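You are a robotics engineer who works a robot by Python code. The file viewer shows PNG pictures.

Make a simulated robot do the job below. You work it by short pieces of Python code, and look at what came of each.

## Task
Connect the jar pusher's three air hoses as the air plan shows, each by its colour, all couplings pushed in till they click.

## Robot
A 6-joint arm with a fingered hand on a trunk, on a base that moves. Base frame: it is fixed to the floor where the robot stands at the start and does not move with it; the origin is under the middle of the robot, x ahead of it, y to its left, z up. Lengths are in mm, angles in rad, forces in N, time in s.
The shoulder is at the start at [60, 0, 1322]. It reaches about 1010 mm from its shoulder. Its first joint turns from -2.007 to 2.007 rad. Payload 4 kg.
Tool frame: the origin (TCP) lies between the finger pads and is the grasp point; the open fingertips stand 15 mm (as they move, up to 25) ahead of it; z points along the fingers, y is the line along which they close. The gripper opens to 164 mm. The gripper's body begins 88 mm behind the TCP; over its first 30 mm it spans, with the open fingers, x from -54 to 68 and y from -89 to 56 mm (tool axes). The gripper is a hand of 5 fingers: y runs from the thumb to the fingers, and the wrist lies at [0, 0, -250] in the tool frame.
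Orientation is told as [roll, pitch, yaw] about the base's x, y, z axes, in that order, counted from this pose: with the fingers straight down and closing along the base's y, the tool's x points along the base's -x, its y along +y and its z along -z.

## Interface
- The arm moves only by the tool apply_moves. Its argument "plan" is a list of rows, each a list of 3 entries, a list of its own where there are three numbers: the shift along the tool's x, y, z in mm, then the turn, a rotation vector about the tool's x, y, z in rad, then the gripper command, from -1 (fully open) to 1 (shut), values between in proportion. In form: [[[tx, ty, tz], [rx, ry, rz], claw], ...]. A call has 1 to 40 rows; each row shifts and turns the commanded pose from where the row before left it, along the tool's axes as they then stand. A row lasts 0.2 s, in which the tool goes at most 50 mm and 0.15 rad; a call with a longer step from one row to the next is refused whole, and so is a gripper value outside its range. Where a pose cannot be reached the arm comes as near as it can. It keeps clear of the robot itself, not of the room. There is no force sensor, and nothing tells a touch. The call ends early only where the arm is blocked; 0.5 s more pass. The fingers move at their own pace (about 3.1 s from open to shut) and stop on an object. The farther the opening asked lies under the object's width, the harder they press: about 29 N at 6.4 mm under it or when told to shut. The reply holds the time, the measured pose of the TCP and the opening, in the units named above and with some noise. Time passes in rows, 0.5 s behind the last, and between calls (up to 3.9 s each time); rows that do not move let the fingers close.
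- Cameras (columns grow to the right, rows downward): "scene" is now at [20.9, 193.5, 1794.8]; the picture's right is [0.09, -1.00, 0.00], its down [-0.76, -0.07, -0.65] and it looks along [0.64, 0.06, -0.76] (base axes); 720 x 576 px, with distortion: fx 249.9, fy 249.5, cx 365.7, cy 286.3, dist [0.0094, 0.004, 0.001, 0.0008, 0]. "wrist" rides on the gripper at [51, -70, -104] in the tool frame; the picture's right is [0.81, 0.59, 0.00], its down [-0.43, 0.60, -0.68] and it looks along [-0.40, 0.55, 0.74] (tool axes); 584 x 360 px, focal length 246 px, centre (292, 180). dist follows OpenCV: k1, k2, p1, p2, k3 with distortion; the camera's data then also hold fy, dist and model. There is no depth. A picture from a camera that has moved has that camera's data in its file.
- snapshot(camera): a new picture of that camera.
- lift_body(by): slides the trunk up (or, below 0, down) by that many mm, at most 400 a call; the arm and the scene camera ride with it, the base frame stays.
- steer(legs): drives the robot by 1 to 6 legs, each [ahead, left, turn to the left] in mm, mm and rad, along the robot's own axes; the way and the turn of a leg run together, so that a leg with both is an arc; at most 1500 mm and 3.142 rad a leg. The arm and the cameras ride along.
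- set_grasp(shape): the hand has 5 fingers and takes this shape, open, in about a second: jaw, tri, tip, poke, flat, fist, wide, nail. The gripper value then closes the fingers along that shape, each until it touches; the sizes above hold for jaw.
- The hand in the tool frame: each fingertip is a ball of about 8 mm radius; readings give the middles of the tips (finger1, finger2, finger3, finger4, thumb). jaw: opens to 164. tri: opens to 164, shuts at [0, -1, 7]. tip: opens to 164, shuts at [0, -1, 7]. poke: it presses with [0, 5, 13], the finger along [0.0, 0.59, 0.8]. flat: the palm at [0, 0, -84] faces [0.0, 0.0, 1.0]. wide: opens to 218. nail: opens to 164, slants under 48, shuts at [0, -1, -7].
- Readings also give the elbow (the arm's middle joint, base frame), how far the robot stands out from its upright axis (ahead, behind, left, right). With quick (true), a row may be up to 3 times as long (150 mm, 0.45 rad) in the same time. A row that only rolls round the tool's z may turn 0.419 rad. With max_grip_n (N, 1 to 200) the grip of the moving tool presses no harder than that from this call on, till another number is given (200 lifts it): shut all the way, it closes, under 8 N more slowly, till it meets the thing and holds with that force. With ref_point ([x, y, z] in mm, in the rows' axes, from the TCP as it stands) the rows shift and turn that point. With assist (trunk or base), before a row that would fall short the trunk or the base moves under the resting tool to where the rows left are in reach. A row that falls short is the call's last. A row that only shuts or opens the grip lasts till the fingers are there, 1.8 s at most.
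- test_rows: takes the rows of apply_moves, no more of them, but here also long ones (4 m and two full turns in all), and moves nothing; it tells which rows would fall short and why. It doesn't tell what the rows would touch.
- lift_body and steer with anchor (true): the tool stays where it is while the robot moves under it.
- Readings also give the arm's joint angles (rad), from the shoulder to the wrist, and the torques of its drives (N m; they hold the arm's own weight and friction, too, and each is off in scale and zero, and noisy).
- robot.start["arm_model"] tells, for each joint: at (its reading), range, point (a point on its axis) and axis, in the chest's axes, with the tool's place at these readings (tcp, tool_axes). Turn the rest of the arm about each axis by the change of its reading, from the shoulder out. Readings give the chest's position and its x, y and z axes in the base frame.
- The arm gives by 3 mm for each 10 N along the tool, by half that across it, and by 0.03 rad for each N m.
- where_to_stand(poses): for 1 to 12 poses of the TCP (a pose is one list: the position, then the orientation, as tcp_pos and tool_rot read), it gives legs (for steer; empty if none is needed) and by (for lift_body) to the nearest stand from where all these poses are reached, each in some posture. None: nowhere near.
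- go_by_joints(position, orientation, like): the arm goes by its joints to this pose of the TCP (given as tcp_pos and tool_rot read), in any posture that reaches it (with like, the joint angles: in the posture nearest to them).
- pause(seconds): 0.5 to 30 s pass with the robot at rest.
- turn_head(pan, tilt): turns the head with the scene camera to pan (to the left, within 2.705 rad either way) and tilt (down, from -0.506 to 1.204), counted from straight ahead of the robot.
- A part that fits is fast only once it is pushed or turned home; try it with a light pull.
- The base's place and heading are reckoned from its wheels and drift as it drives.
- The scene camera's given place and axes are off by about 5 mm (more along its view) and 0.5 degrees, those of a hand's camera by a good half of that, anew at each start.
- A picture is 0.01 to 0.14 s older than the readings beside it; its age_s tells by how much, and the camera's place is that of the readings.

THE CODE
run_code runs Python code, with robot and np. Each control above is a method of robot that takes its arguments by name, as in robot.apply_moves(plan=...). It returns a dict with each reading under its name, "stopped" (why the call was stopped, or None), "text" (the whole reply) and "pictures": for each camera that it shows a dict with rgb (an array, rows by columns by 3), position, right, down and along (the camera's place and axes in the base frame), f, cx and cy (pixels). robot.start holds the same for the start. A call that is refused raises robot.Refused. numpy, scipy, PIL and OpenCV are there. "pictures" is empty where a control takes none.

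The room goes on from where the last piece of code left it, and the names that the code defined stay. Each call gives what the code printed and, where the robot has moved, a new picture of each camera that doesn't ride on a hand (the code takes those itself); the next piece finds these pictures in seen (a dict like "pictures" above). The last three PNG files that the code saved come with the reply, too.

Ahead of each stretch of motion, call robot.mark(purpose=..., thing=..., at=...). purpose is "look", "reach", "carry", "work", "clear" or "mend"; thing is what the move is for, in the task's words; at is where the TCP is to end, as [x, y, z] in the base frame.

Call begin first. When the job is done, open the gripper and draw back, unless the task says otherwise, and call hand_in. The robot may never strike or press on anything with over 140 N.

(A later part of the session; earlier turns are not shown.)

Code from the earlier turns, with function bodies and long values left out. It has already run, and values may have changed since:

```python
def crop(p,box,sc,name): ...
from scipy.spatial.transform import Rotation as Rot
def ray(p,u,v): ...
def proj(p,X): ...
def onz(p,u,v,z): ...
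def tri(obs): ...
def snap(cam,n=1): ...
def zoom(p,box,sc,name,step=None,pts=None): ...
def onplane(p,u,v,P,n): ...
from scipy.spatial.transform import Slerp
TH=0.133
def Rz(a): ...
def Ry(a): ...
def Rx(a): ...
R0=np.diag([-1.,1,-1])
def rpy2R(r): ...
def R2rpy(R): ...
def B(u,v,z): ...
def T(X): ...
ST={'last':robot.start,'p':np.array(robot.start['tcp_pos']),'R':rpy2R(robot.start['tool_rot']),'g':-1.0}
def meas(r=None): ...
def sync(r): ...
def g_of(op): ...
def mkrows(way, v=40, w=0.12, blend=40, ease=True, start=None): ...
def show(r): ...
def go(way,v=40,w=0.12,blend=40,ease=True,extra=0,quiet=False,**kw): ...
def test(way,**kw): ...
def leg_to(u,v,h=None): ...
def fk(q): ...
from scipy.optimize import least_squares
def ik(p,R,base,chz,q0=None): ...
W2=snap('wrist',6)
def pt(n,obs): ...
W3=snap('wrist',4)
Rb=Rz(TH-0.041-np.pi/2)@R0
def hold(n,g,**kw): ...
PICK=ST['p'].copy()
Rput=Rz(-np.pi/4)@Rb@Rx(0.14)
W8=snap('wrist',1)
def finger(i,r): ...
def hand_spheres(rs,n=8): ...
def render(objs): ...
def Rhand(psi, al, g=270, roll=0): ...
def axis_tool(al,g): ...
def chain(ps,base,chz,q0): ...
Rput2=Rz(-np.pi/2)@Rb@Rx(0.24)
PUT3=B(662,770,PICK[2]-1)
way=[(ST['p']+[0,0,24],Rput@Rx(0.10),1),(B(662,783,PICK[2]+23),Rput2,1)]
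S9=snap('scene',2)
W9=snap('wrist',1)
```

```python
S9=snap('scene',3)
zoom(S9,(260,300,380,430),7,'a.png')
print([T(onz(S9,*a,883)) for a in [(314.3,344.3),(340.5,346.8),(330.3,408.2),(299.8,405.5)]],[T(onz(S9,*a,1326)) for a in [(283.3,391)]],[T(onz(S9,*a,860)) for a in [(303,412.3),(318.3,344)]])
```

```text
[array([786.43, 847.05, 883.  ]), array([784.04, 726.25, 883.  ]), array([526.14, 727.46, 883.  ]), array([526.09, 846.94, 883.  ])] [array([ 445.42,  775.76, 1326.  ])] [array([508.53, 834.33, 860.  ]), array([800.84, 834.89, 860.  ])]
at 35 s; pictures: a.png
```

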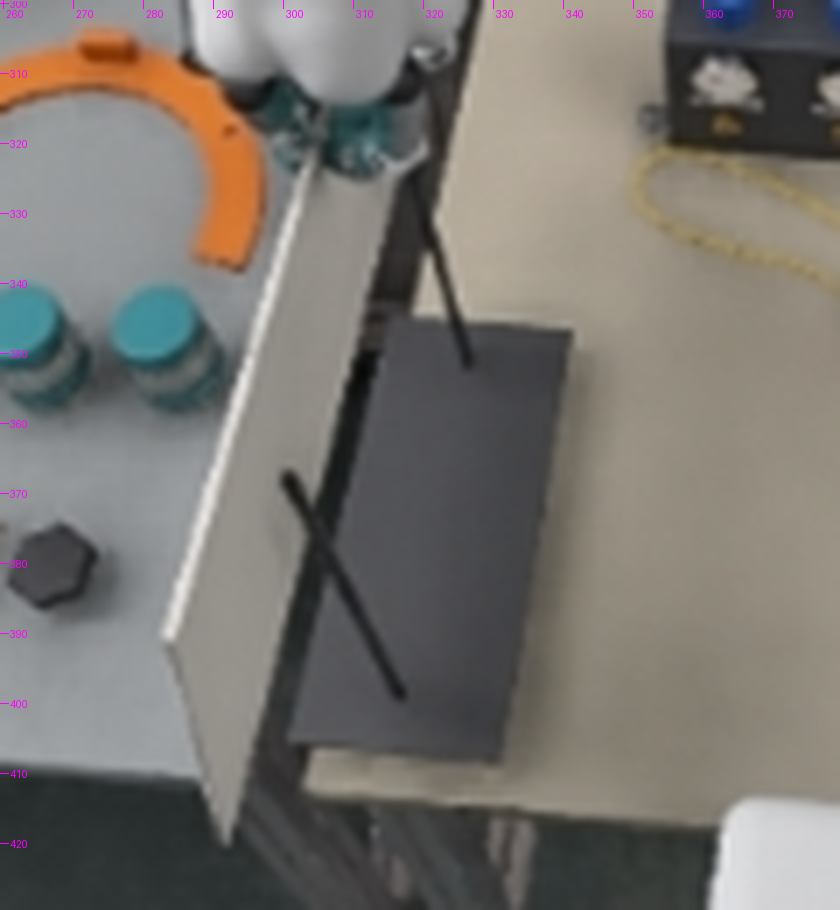

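```python
PUT3=B(664,767,PICK[2]-1)
robot.mark(purpose='carry',thing='air plan stand (set aside)',at=PUT3.tolist())
r=go([(PUT3+[0,0,10],Rput2,1),(PUT3,Rput2,1)],v=6,blend=4)
tau=r['joint torques']
if tau[1]>-19.5:
    robot.mark(purpose='clear',thing='air plan stand',at=(PUT3+[0,0,70]).tolist())
    r=hold(1,g_of(56));print(r['fingertips'])
    r=go([(PUT3+B(0,-6,35),Rput2,None),(PUT3+B(0,-20,75),Rput2,None)],v=25,blend=10)
    S10=snap('scene',3);W10=snap('wrist',3)
    zoom(S10,(260,250,420,430),6,'a.png');zoom(W10,(0,0,584,360),2.2,'w.png');print(r['fingertips'])
```

```text
t 36.8 stopped None | tcp(T) [ 662.55  766.91 1296.8 ] rpy [-0.234, 0.001, -3.05] open 4.2 | err [-1.45 -0.09  1.8 ] [-0.006, -0.002, -0.0]
  q [-0.766, 0.328, 0.0, 1.948, 0.253, 0.71, 2.19] tau [-1.67, -14.36, 0.35, -8.49, 0.41, -0.43, -0.06] base [195.2, 405.2, 0.124] chest z 1451.6
t 38.9 stopped None | tcp(T) [ 662.01  765.88 1294.7 ] rpy [-0.235, -0.001, -3.05] open 55.6 | err [-1.99 -1.12 -0.3 ] [-0.005, 0.001, -0.0]
  q [-0.764, 0.328, 0.0, 1.953, 0.258, 0.705, 2.183] tau [0.19, -16.85, 0.5, -9.35, 0.33, -0.26, -0.18] base [195.2, 405.2, 0.124] chest z 1451.1
[[34.6, -11.3, 5.7], [21.5, 28.5, 6.5], [-20.2, 29.4, 7.2], [-34.9, -10.2, 7.0], [0.4, -36.0, 7.3]]
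t 40.4 stopped None | tcp(T) [ 662.11  746.29 1369.7 ] rpy [-0.239, -0.001, -3.049] open 55.6 | err [-1.89 -0.71 -0.3 ] [-0.001, 0.001, 0.001]
  q [-0.735, 0.188, 0.0, 1.93, 0.225, 0.869, 2.204] tau [-0.65, -15.55, 0.42, -10.55, 0.2, -0.1, -0.02] base [195.2, 405.2, 0.124] chest z 1451.1
[[34.6, -11.3, 5.7], [21.5, 28.5, 6.5], [-20.2, 29.4, 7.2], [-34.9, -10.2, 7.0], [0.4, -36.0, 7.3]]
at 40 s; pictures: scene, a.png, w.png
```

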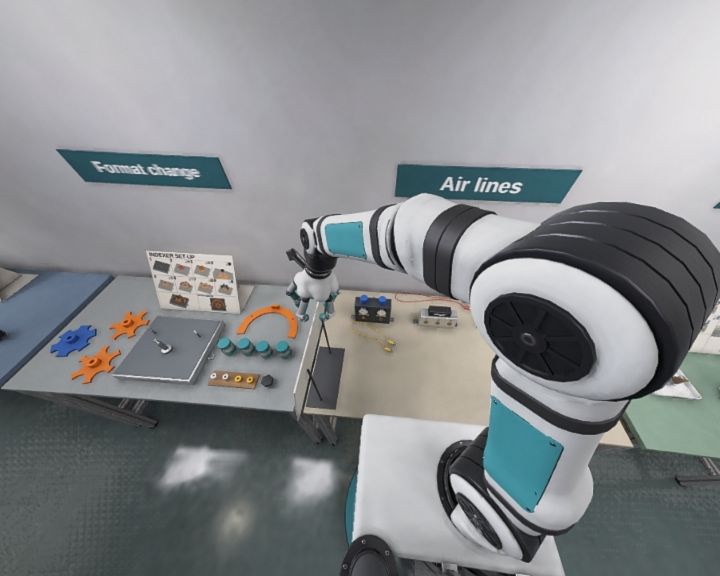

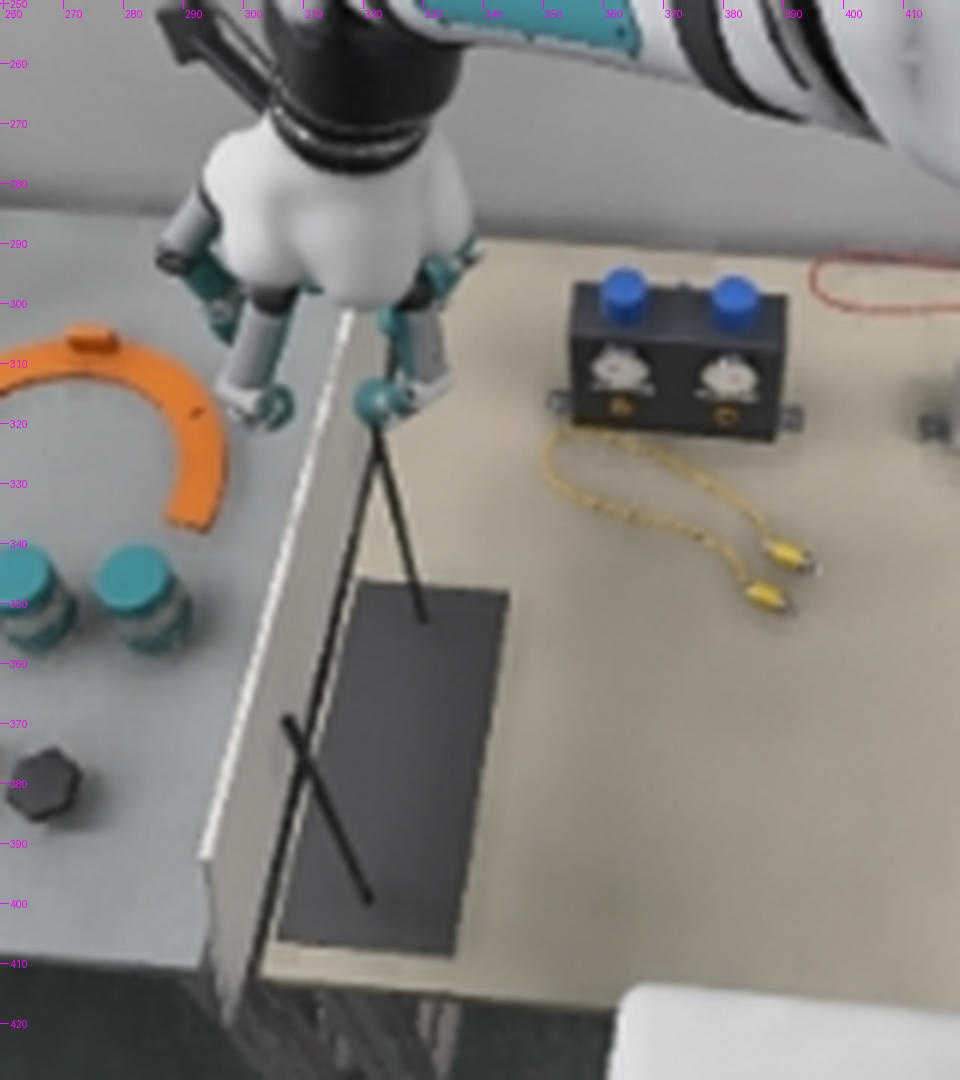

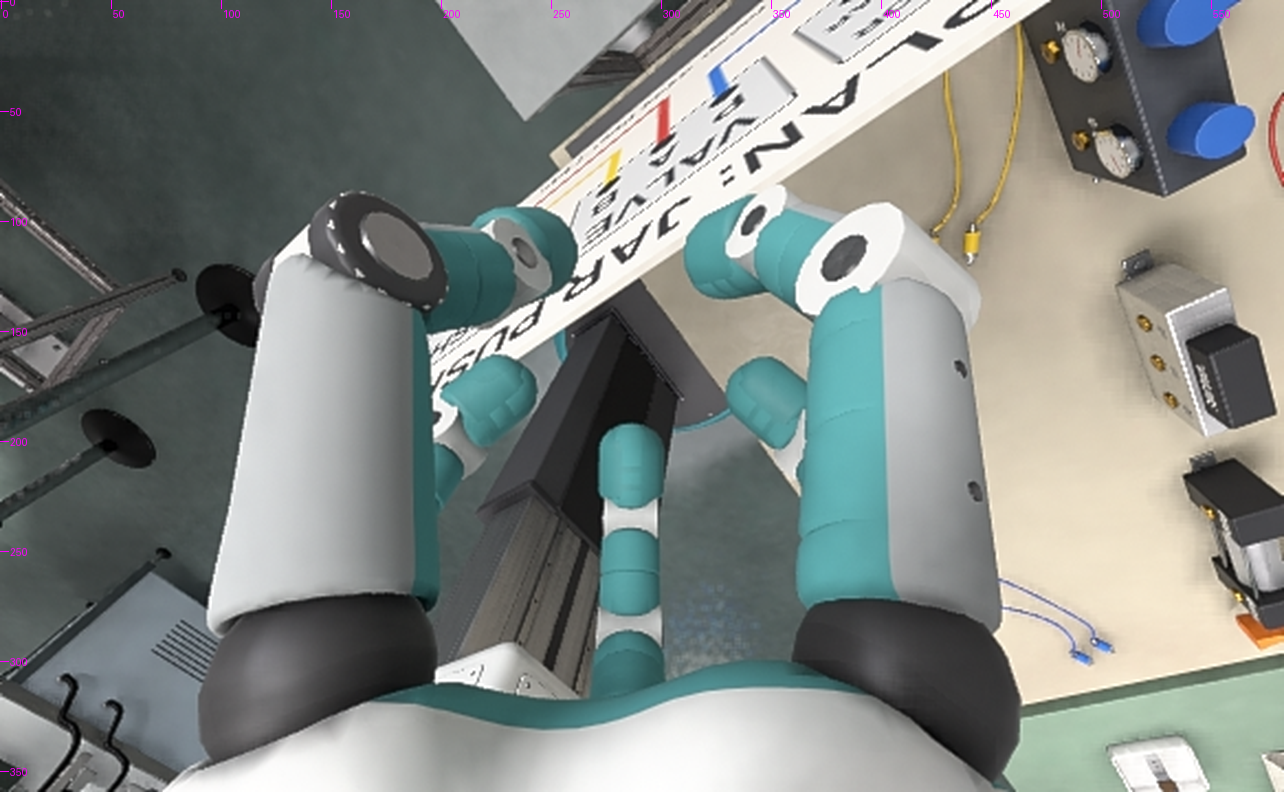

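```python
W9b=W9
zoom(W9,(420,60,584,260),6,'a.png');zoom(W10,(420,0,584,290),5,'w.png');zoom(S10,(340,285,470,365),9,'b.png')
```

```text
at 40 s; pictures: a.png, w.png, b.png
```

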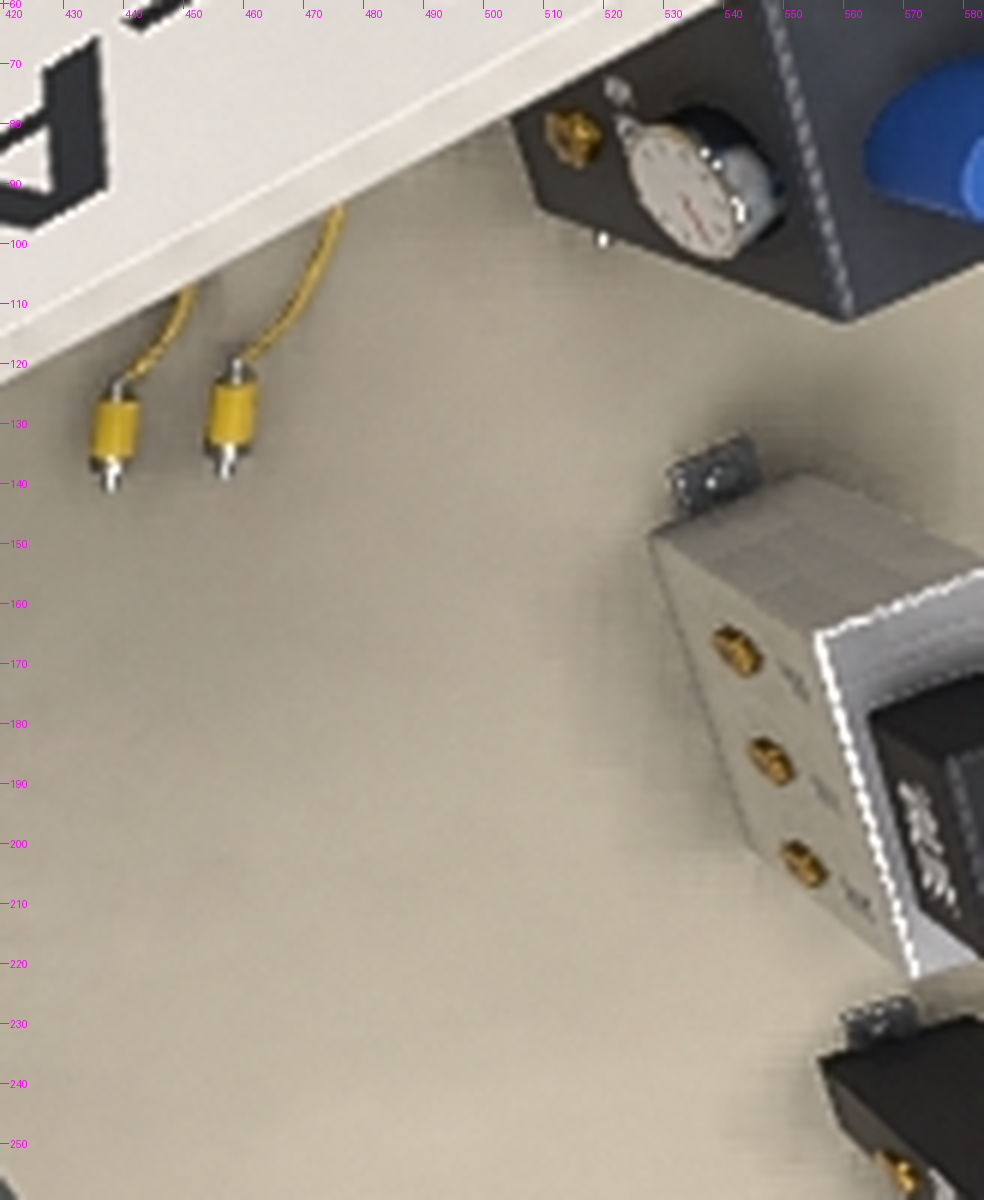

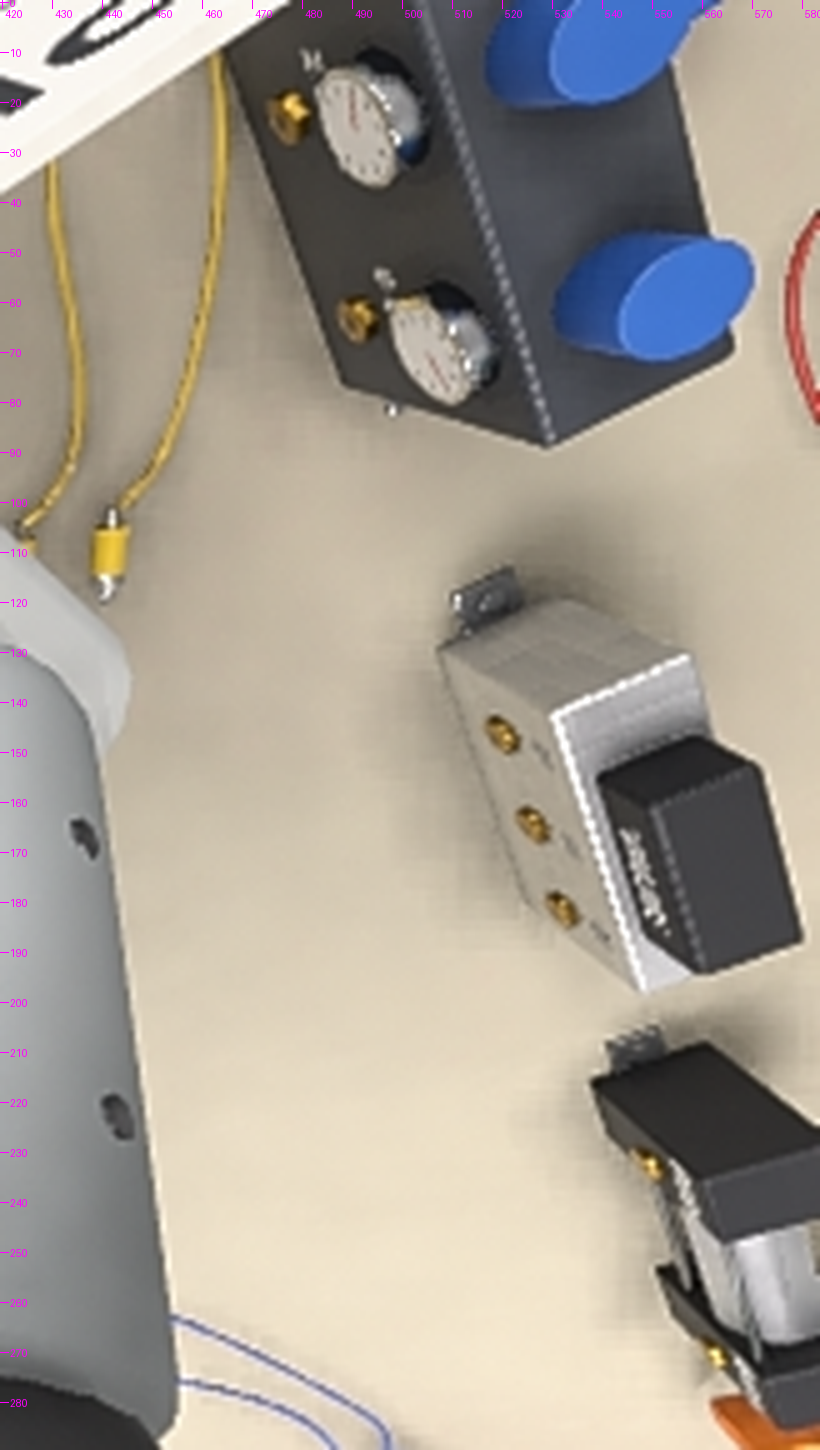

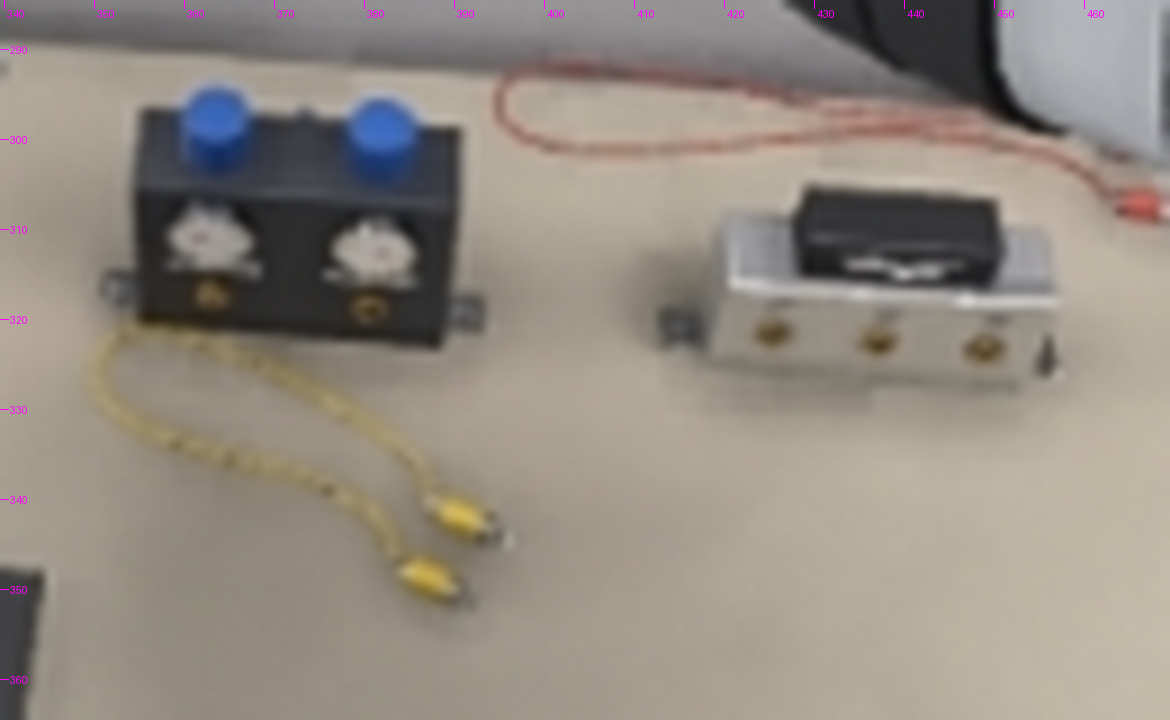

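```python
pt('P',[(W2,372,43.5),(W9,542.3,168),(W10,520,146.3)]);pt('A',[(W2,350.3,58.7),(W9,548,186.3),(W10,526,164.3)]);pt('B',[(W2,330,72.3),(W9,553.3,203.6),(W10,532,181.4)])
pt('PUSH',[(W2,269.2,112.5),(W9,569.5,255),(W10,549.5,232.3)])
pt('6',[(W9,514.7,82.3),(W10,490.8,63.4),(W8,415.8,136.7)]);pt('2',[(W10,477,23),(S10,363.2,317.3)])
pt('valve top FL',[(W2,390,41),(W9,556,165.3),(W10,530.6,142.4)]);pt('valve top FR',[(W2,322,86.3),(W9,572,222),(W10,548.6,197.6)])
pt('valve bot FL',[(W2,380.5,31.5),(W9,527.5,148.7),(W10,506.8,129.2)])
pt('reg top FR',[(W9,560.5,113),(W10,529.6,89),(W8,424.6,173.3)]);pt('reg bot FR',[(W9,509,94),(W10,488,76),(W8,406,144.5)])
pt('PUSH bot FL',[(W2,277.7,102.7),(W9,556,236),(W10,537.6,215.6)]);pt('PUSH top FL',[(W2,276.7,116.5),(W10,561,235.6)])
pt('yfar',[(W9,458,128),(W10,441.5,109.7),(S10,390.7,341.8)]);pt('ynear',[(W9,438.5,131),(S10,387,348.6)])
for a in [(439.2,122.3),(437.7,141.3),(459,119.5),(457,139.2)]: print(T(onz(W9,*a,868)))
```

```text
P [934.19 335.18 901.52] [6.2, 3.6, 2.7]
A [933.36 280.51 901.94] [6.9, 3.7, 3.2]
B [931.83 226.2  903.43] [6.6, 3.8, 2.8]
PUSH [927.14  38.77 906.01] [4.8, 2.8, 2.1]
6 [933.43 548.52 901.97] [1.4, 1.3, 2.4]
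2 [932.21 635.96 910.38] [0.5, 0.5]
valve top FL [938.55 364.28 940.77] [5.5, 2.9, 2.6]
valve top FR [935.95 197.67 941.2 ] [5.5, 3.2, 2.4]
valve bot FL [937.07 365.43 860.95] [6.4, 3.5, 2.9]
reg top FR [934.46 512.99 998.87] [1.7, 0.3, 1.5]
reg bot FR [932.65 514.5  872.53] [3.1, 1.4, 4.3]
PUSH bot FL [932.68  60.   860.15] [6.6, 3.7, 2.9]
PUSH top FL [935.36  61.35 942.3 ] [3.8, 3.8]
yfar [830.96 500.28 873.1 ] [2.1, 0.4, 2.5]
ynear [795.78 516.31 873.18] [2.0, 2.0]
[803.43 533.41 868.  ]
[784.39 492.29 868.  ]
[838.44 516.59 868.  ]
[819.7  474.42 868.  ]
at 40 s; pictures: none, as the robot has not moved
```

```python
G=270;AL=45
def pinch_tool(r=24,g=None): 
    e,_=axis_tool(0,g or G); return -e*0.809*r+np.array([0,0,7.])
def tcp_for(P,R,r=24): return np.array(P)-R@pinch_tool(r)
base=[*B(340,460,0)[:2],TH]
Ry1=Rhand(-115,45);Py=B(801,528,869)
p0=ST['p']+B(93,84,0)
ps=[(p0,ST['R']),(B(790,520,1340),Rz(TH-1.35)@R0),(tcp_for(Py+B(-20,-40,200),Ry1),Ry1),(tcp_for(Py+[0,0,110],Ry1),Ry1),(tcp_for(Py,Ry1),Ry1)]
for o in chain(ps,base,1451,ST['last']['joint angles']): print(*o)
```

```text
[-0.15, 0.03, 0.0, 2.19, -0.0, 0.92, -0.07] minlim 0.35 jump 0.23 err 0 elbow [448.0, 467.0, 1803.0] wrist [790.0, 520.0, 1590.0]
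[-0.38, 0.94, 0.0, 1.84, -0.58, 1.07, -0.28] minlim 0.34 jump 0.09 err 0 elbow [685.0, 573.0, 1628.0] wrist [852.0, 640.0, 1264.0]
[-0.44, 1.21, 0.0, 1.57, -0.54, 1.08, -0.26] minlim 0.33 jump 0.03 err 0 elbow [710.0, 605.0, 1539.0] wrist [872.0, 680.0, 1174.0]
[-0.44, 1.51, 0.0, 1.3, -0.55, 1.05, -0.24] minlim 0.34 jump 0.03 err 0 elbow [720.0, 609.0, 1434.0] wrist [872.0, 680.0, 1064.0]
at 40 s; pictures: none, as the robot has not moved
```

```python
robot.mark(purpose='reach',thing='yellow hose, first coupling',at=tcp_for(Py+[0,0,110],Ry1).tolist())
r=robot.steer(legs=[leg_to(340,460)]); sync(r); show(r)
ST['R']=Rz(r['robot x, y, heading'][2]-0.124)@Rput2
way=[(B(790,540,1365),Rz(TH-1.55)@R0,None),(tcp_for(Py+B(-20,-40,200),Ry1),Ry1,None),(tcp_for(Py+[0,0,110],Ry1),Ry1,None)]
r=go(way,v=42,w=0.14,blend=70)
W11=snap('wrist',6);S11=snap('scene',4)
zoom(W11,(0,0,584,360),2.4,'w.png')
```

```text
t 42.2 stopped None | tcp(T) [ 748.09  836.18 1368.9 ] rpy [-0.235, -0.001, -3.038] open 55.6 | err [0. 0. 0.] [0.0, 0.0, 0.0]
  q [-0.733, 0.185, 0.0, 1.934, 0.225, 0.869, 2.203] tau [0.03, -15.61, 0.42, -10.29, 0.35, -0.31, -0.14] base [275.6, 501.0, 0.139] chest z 1451.4
t 48.1 stopped None | tcp(T) [795.72 518.76 997.9 ] rpy [-0.79, 0.002, -0.306] open 55.6 | err [-1.57 -1.28  0.22] [-0.004, 0.003, -0.003]
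  q [-0.429, 1.203, 0.0, 1.588, -0.546, 1.077, -0.255] tau [-0.21, -23.23, 0.24, -4.74, -0.11, 0.91, -0.13] base [275.5, 500.9, 0.139] chest z 1452.4
at 48 s; pictures: scene, w.png
```

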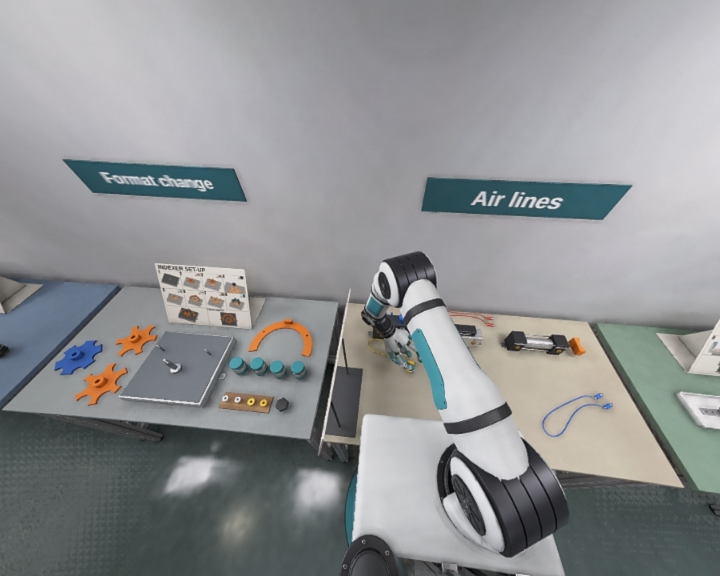

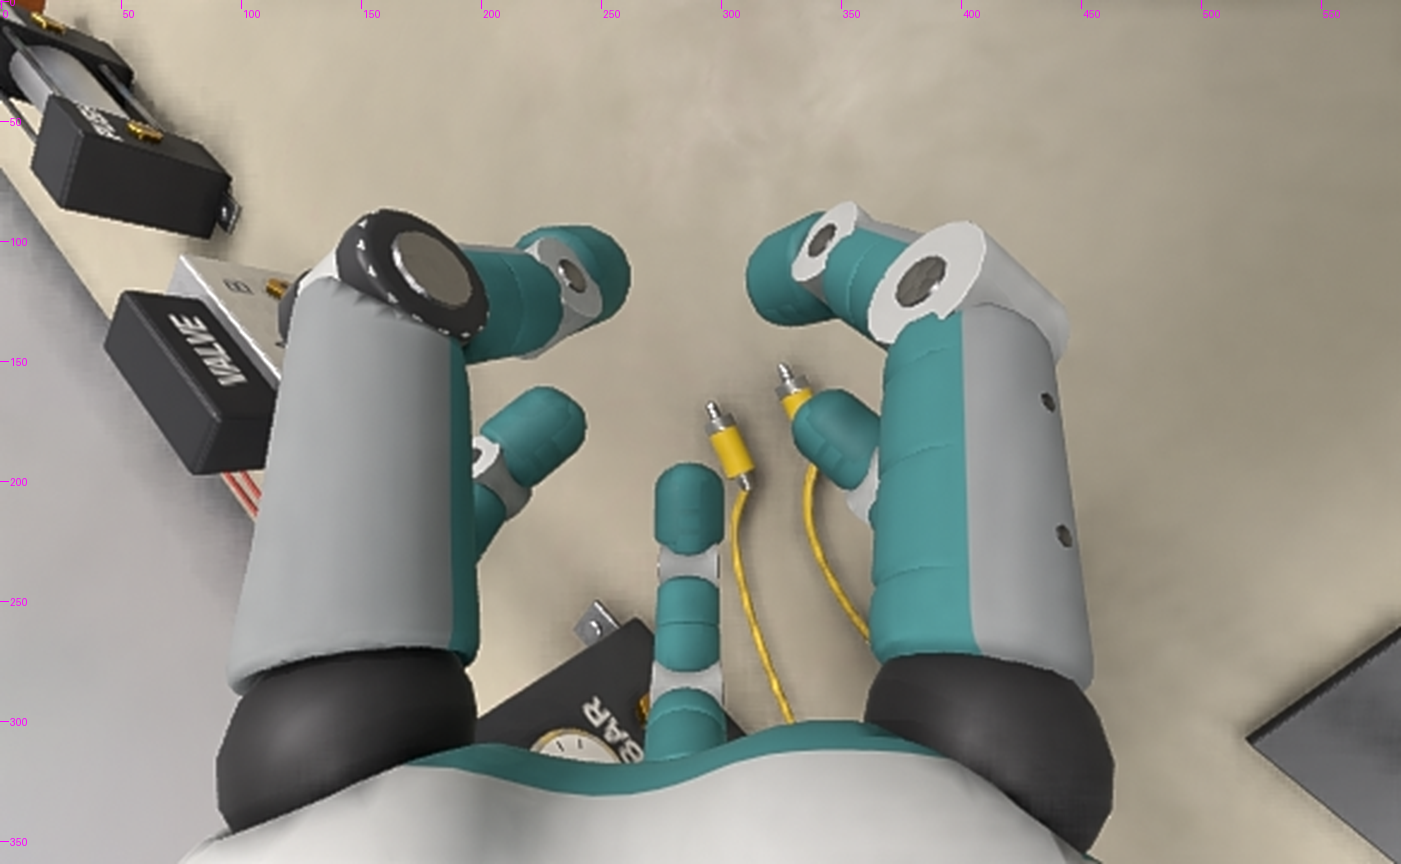

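```python
zoom(W11,(280,140,360,220),14,'a.png',step=5);zoom(W11,(0,0,140,200),6,'b.png'); zoom(W11,(190,80,380,240),7,'w.png')
```

```text
at 48 s; pictures: a.png, b.png, w.png
```

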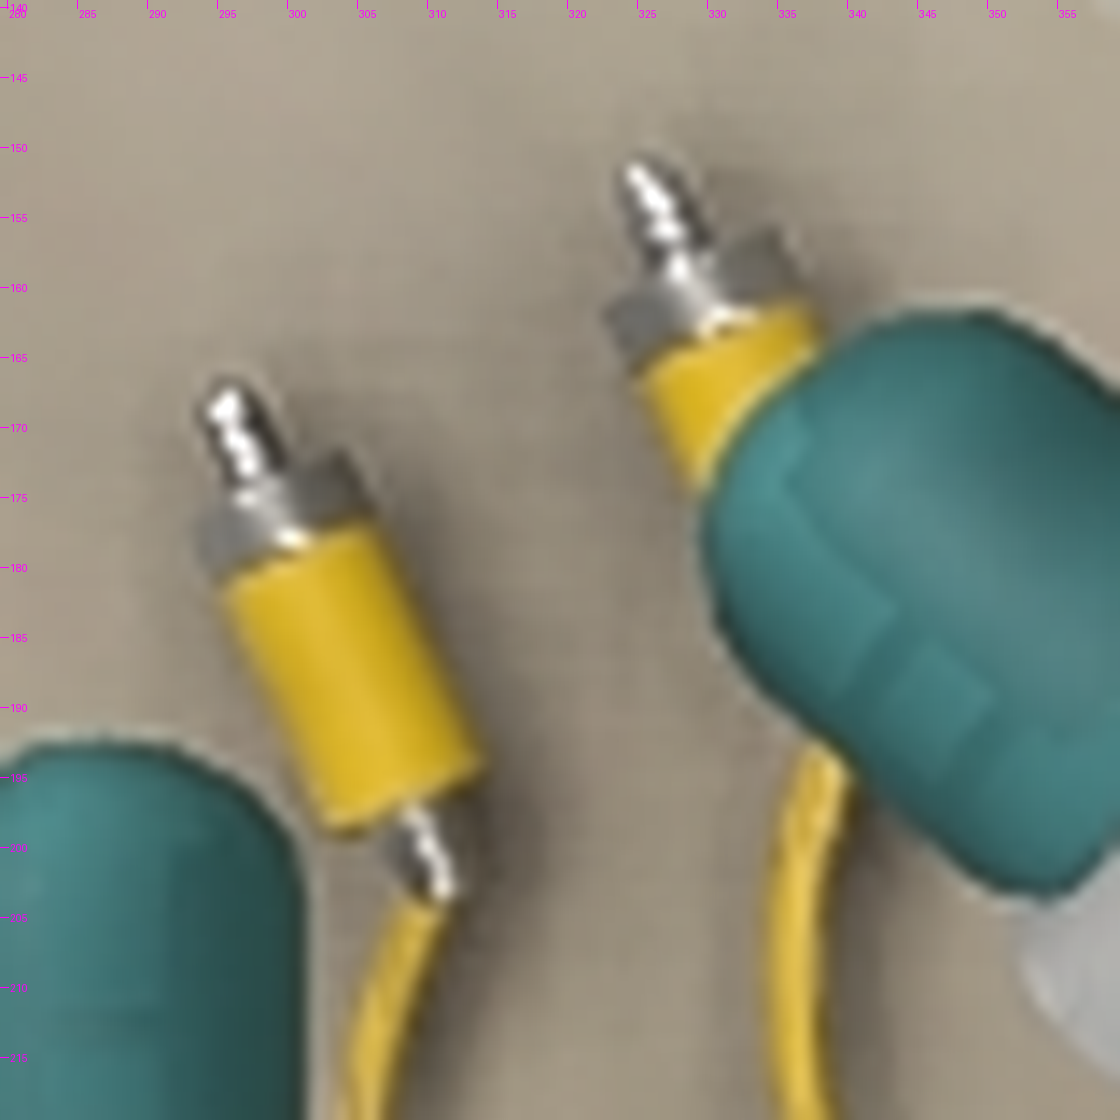

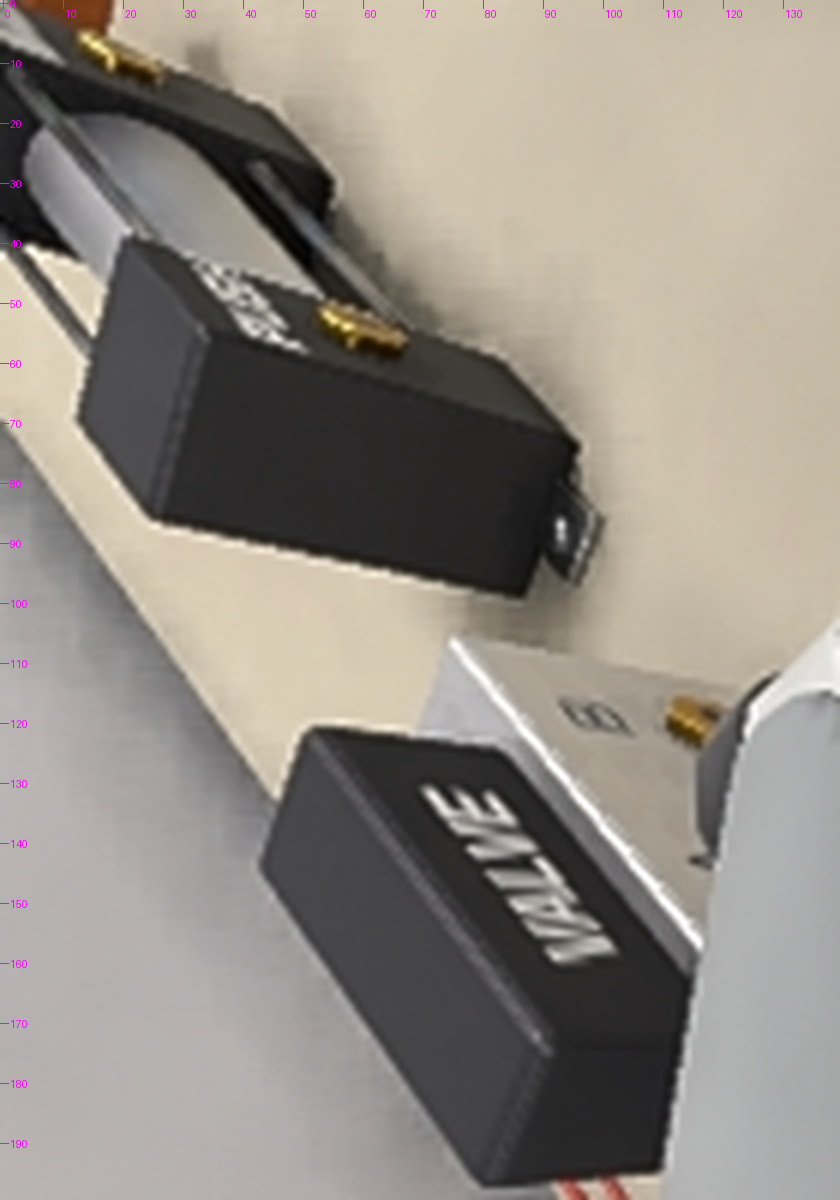

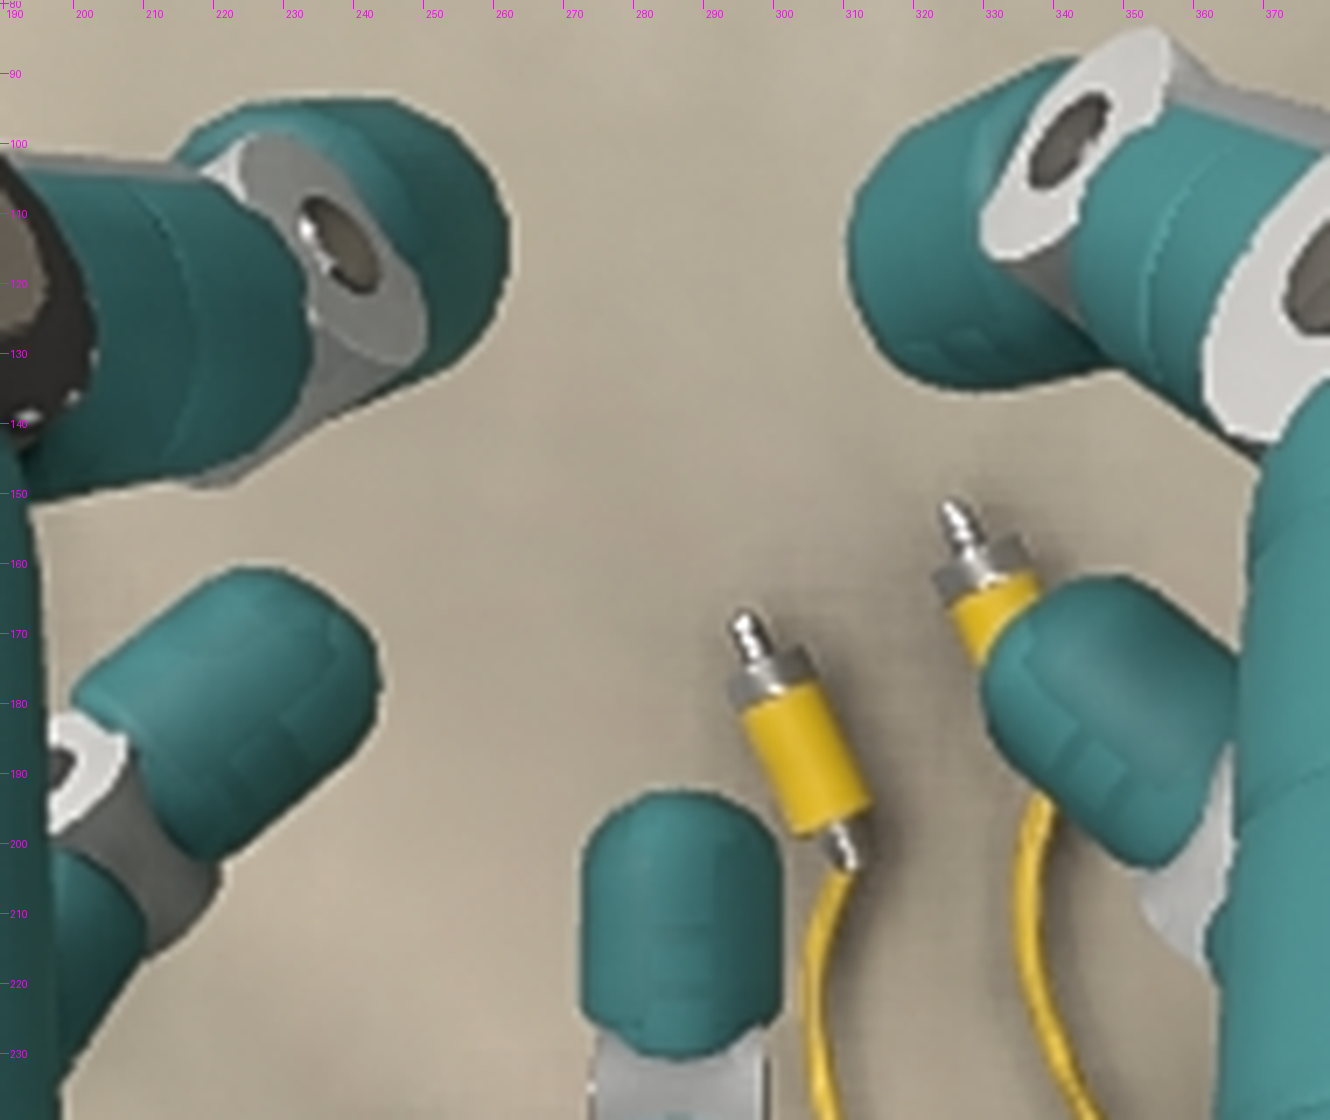

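```python
CP0=np.array([51,-70,-104.]);CR0=np.array([[0.8090,0.5878,0],[-0.4326,0.5954,-0.6770],[-0.3979,0.5477,0.7360]])
U,_,Vt=np.linalg.svd(CR0);CR0=U@Vt
def corr(p,c):
    q=dict(p);M=np.stack([p['right'],p['down'],p['along']]);U,_,Vt=np.linalg.svd(M);M=U@Vt
    q['position']=p['position']+c[:3]@M;M=Rot.from_rotvec(c[3:]).as_matrix()@M
    q['right'],q['down'],q['along']=M;return q
TOOLCAM=dict(position=CP0,right=CR0[0],down=CR0[1],along=CR0[2],f=246.,cx=292.,cy=180.)
tips=np.array(ST['last']['fingertips']);tobs=np.array([(330,115.8),(345.2,177.3),(286.85,206.9),(228.6,176.2),(242,114)])
print(proj(TOOLCAM,tips)-tobs)
OBS={'P':[(W2,372,43.5),(W9,542.3,168),(W10,520,146.3)],'A':[(W2,350.3,58.7),(W9,548,186.3),(W10,526,164.3)],'B':[(W2,330,72.3),(W9,553.3,203.6),(W10,532,181.4)],
'PUSH':[(W2,269.2,112.5),(W9,569.5,255),(W10,549.5,232.3),(W11,59.5,54.3)],'6':[(W9,514.7,82.3),(W10,490.8,63.4),(W8,415.8,136.7)],
'vFL':[(W2,390,41),(W9,556,165.3),(W10,530.6,142.4)],'vFR':[(W2,322,86.3),(W9,572,222),(W10,548.6,197.6),(W11,75,105.7)],
'rFR':[(W9,560.5,113),(W10,529.6,89),(W8,424.6,173.3)],'rbFR':[(W9,509,94),(W10,488,76),(W8,406,144.5),(W11,266,257)],
'pbFL':[(W2,277.7,102.7),(W9,556,236),(W10,537.6,215.6),(W11,96.3,74)],'ptFL':[(W2,276.7,116.5),(W10,561,235.6),(W11,34.3,54.7)],'ptBL':[(W2,288.3,130.5),(W11,24.7,86)],'ptBR':[(W2,274.5,139.2),(W11,12,69)],
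'solBR':[(W2,345.3,97.7),(W10,580,187.5),(W11,42.7,144)],'solBL':[(W2,385.3,72.6),(W10,571.5,153),(W11,80,197)],
'yfar':[(W9,458,128),(W10,441.5,109.7),(W11,304.6,187.6)],'ytipf':[(W9,457,139.2),(W11,295.3,166.7)],'ytipn':[(W9,437.7,141.3),(W11,324.9,150.7)],
'dotPUSH':[(W2,222,73.5),(W3,200.3,137)],'dotB':[(W2,264,40),(W3,254.7,95.5)],'dotA':[(W2,289,20),(W3,288.3,71.7)]}
def shift(p,d):
    q=dict(p);Rr=Rz(d[2]);c=np.array([275.5,500.9,0]);q['position']=Rr@(p['position']-c)+c+[d[0],d[1],0]
    for k in('right','down','along'):q[k]=Rr@p[k]
    return q
names=list(OBS);X0=np.array([tri(OBS[n])[0] for n in names])
def res(x):
    c=x[:6]*[1,1,1,.001,.001,.001];d=x[6:9]*[1,1,.001];X=x[9:].reshape(-1,3);o=[]
    for n,P in zip(names,X):
        for p,u,v in OBS[n]:
            q=corr(p if p is W11 else shift(p,d),c);o+=list((proj(q,P)-[u,v])/0.6)
    o+=list(((proj(corr(TOOLCAM,c),tips)-tobs)/1.2).ravel())
    return np.r_[o,x[:3]/3,x[3:6]/5,x[6:8]/4,x[8]/6]
s_=least_squares(res,np.r_[np.zeros(9),X0.ravel()],loss='soft_l1');print(s_.x[:9],np.sqrt(np.mean(s_.fun**2)))
print(np.sqrt(np.diag(np.linalg.inv(s_.jac.T@s_.jac)))[:9])
CAL=s_.x[:6]*[1,1,1,.001,.001,.001]
for n,P in zip(names,s_.x[9:].reshape(-1,3)):print(n,T(P))
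print(proj(corr(TOOLCAM,CAL),tips)-tobs, corr(TOOLCAM,CAL)['position'])
```

```text
[[ 5.74 -2.18]
 [ 3.74 -2.98]
 [ 6.38 -4.93]
 [ 6.55 -0.14]
 [ 7.29 -1.71]]
[ 2.52 -1.07  1.76 -3.32 -6.21  9.81 -0.72 -0.94 -2.66] 0.5208810885733155
[0.41 0.51 1.34 2.45 1.29 2.51 0.92 2.34 2.62]
P [938.1  337.52 898.8 ]
A [937.82 282.62 898.47]
B [936.97 228.04 899.4 ]
PUSH [934.73  39.03 900.22]
6 [941.15 547.16 892.56]
vFL [942.09 366.81 938.56]
vFR [941.07 199.58 937.73]
rFR [941.75 511.42 991.35]
rbFR [943.32 509.89 854.71]
pbFL [940.13  60.83 854.31]
ptFL [940.57  61.57 936.35]
ptBL [992.67  62.19 937.4 ]
ptBR [990.99  14.57 938.84]
solBR [981.47 234.6  972.61]
solBL [982.22 330.71 972.22]
yfar [838.06 496.82 861.66]
ytipf [826.34 473.84 863.8 ]
ytipn [791.74 489.4  860.35]
dotPUSH [ 752.94  130.37 1175.7 ]
dotB [ 755.14  202.6  1171.99]
dotA [ 754.72  241.82 1180.98]
[[ 0.15  0.39]
 [-1.41  0.1 ]
 [ 0.81 -2.27]
 [ 0.04  1.82]
 [ 0.54 -0.18]] [  52.81  -68.19 -101.98]
at 48 s; pictures: none, as the robot has not moved
```

```python
ZT=855.;ZC=ZT+6.5
def wsnap(n=4):
    q=snap('wrist',n);q0=dict(q);q=corr(q,CAL);q['raw']=q0;q['tcp']=meas();return q
w=corr(W11,CAL)
a=T(onz(w,295.3,166.7,ZC));b=T(onz(w,310.8,204,ZC));print(a,b,np.degrees(np.arctan2(*(a-b)[1::-1])),np.linalg.norm(a-b))
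tipn=T(onz(w,324.9,150.7,ZC));print(tipn,T(onz(w,339.5,187,ZC)))
psi=-114.;AL=50
dv=np.array([np.cos(np.radians(psi)),np.sin(np.radians(psi)),0])
Py=B(*(tipn-30*dv));Py[2]=ZT+9
Ry1=Rhand(psi,AL)
robot.mark(purpose='reach',thing='yellow hose, first coupling',at=tcp_for(Py,Ry1).tolist())
r=go([(tcp_for(Py+[0,0,40],Ry1,32),Ry1,g_of(48))],v=25);print(r['fingertips'])
W12=wsnap(6)
zoom(W12,(190,80,380,260),7,'w.png',pts=proj(W12,[B(*tipn),Py]))
```

```text
[826.93 473.06 861.5 ] [847.85 513.93 861.5 ] -117.10471424662322 45.910939178967254
[791.69 489.72 861.5 ] [811.98 526.69 861.5 ]
t 49.6 stopped None | tcp(T) [795.94 505.31 930.3 ] rpy [-0.871, 0.001, -0.287] open 47.9 | err [-3.37 -1.51  1.97] [0.002, 0.0, -0.001]
  q [-0.428, 1.435, 0.0, 1.377, -0.59, 1.134, -0.239] tau [-0.33, -24.34, 0.27, -3.92, -0.25, 0.98, -0.08] base [275.5, 500.9, 0.139] chest z 1452.4
[[30.2, -9.9, 6.3], [18.6, 25.8, 6.7], [-18.1, 24.7, 6.9], [-29.3, -9.9, 6.0], [-0.4, -31.9, 6.7]]
at 50 s; pictures: scene, w.png
```

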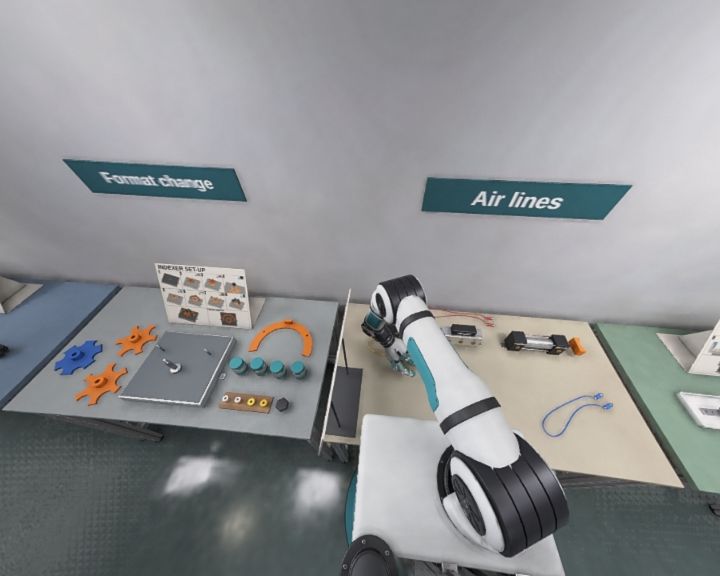

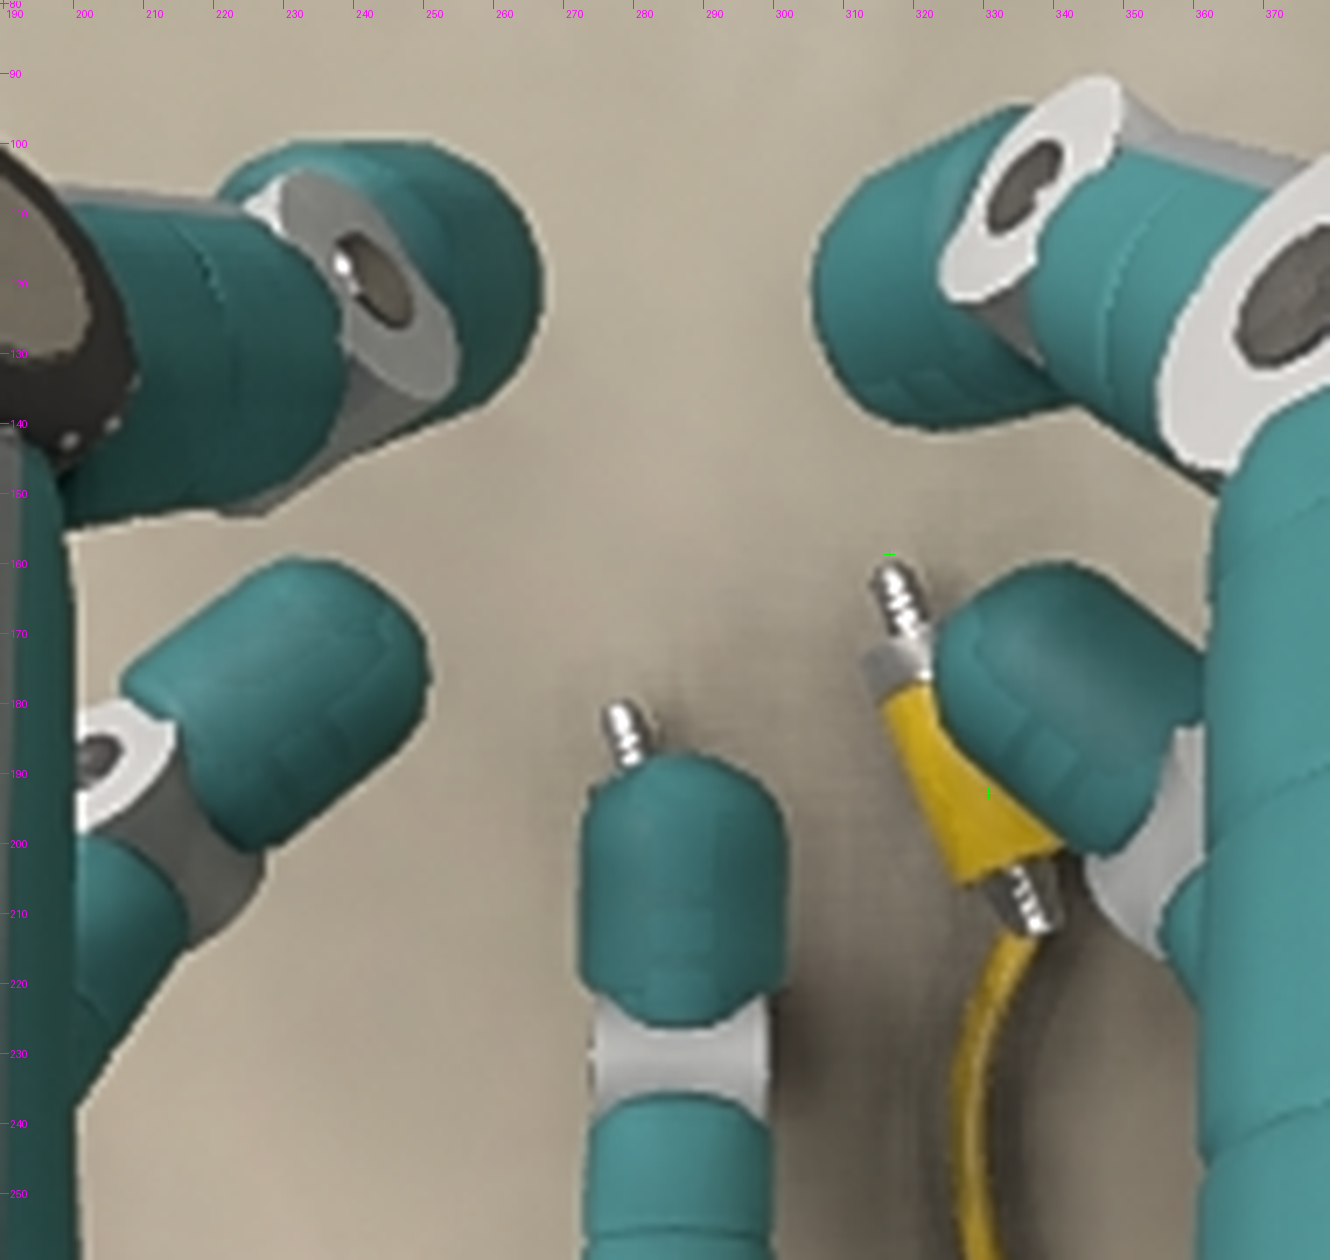

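```python
def tool_from(w):
    w=w.get('raw',w);M=np.stack([w['right'],w['down'],w['along']]);U,_,Vt=np.linalg.svd(M);R=(U@Vt).T@CR0
    return w['position']-R@CP0,R
ws=[robot.snapshot(camera='wrist') for i in range(5)]
print(ws[0]['text'],ws[0]['taken'])
for a in ws: print(T(tool_from(a['pictures']['wrist'])[0]-ST['p']))
print('W12',T(tool_from(W12)[0]-ST['p']),Rot.from_matrix(tool_from(W12)[1]@ST['R'].T).as_rotvec().round(4).tolist(),'W11',T(tool_from(W11)[0]))
W12=wsnap(6)
zoom(W12,(260,150,360,230),12,'w.png',step=5)
w=corr(W11,CAL)
pt('tipn',[(w,324.9,150.7),(W12,316.2,159.6)]);pt('tipf',[(w,295.3,166.7),(W12,277.8,179.4)])
a=T(onz(W12,316.2,159.6,ZC));b=T(onz(W12,338.3,213,ZC));c=T(onz(W12,334.2,203.7,ZC));print(a,b,c,np.degrees(np.arctan2(*(a-b)[1::-1])),np.linalg.norm(a-b),np.linalg.norm(a-c))
```

```text
taken 
[-2.17 -2.    1.13]
[-2.17 -2.    1.13]
[-2.17 -2.    1.13]
[-2.17 -2.    1.13]
[-2.17 -2.    1.13]
W12 [-2.17 -2.    1.13] [-0.0001, 0.0018, -0.0017] W11 [795.01 517.64 999.71]
tipn [792.04 489.86 861.62] [0.4, 0.4]
tipf [827.36 473.12 861.04] [0.4, 0.4]
[792.43 489.93 861.5 ] [812.06 531.24 861.5 ] [808.91 524.18 861.5 ] -115.41374485598773 45.73511950060892 38.009181824019464
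at 50 s; pictures: w.png
```

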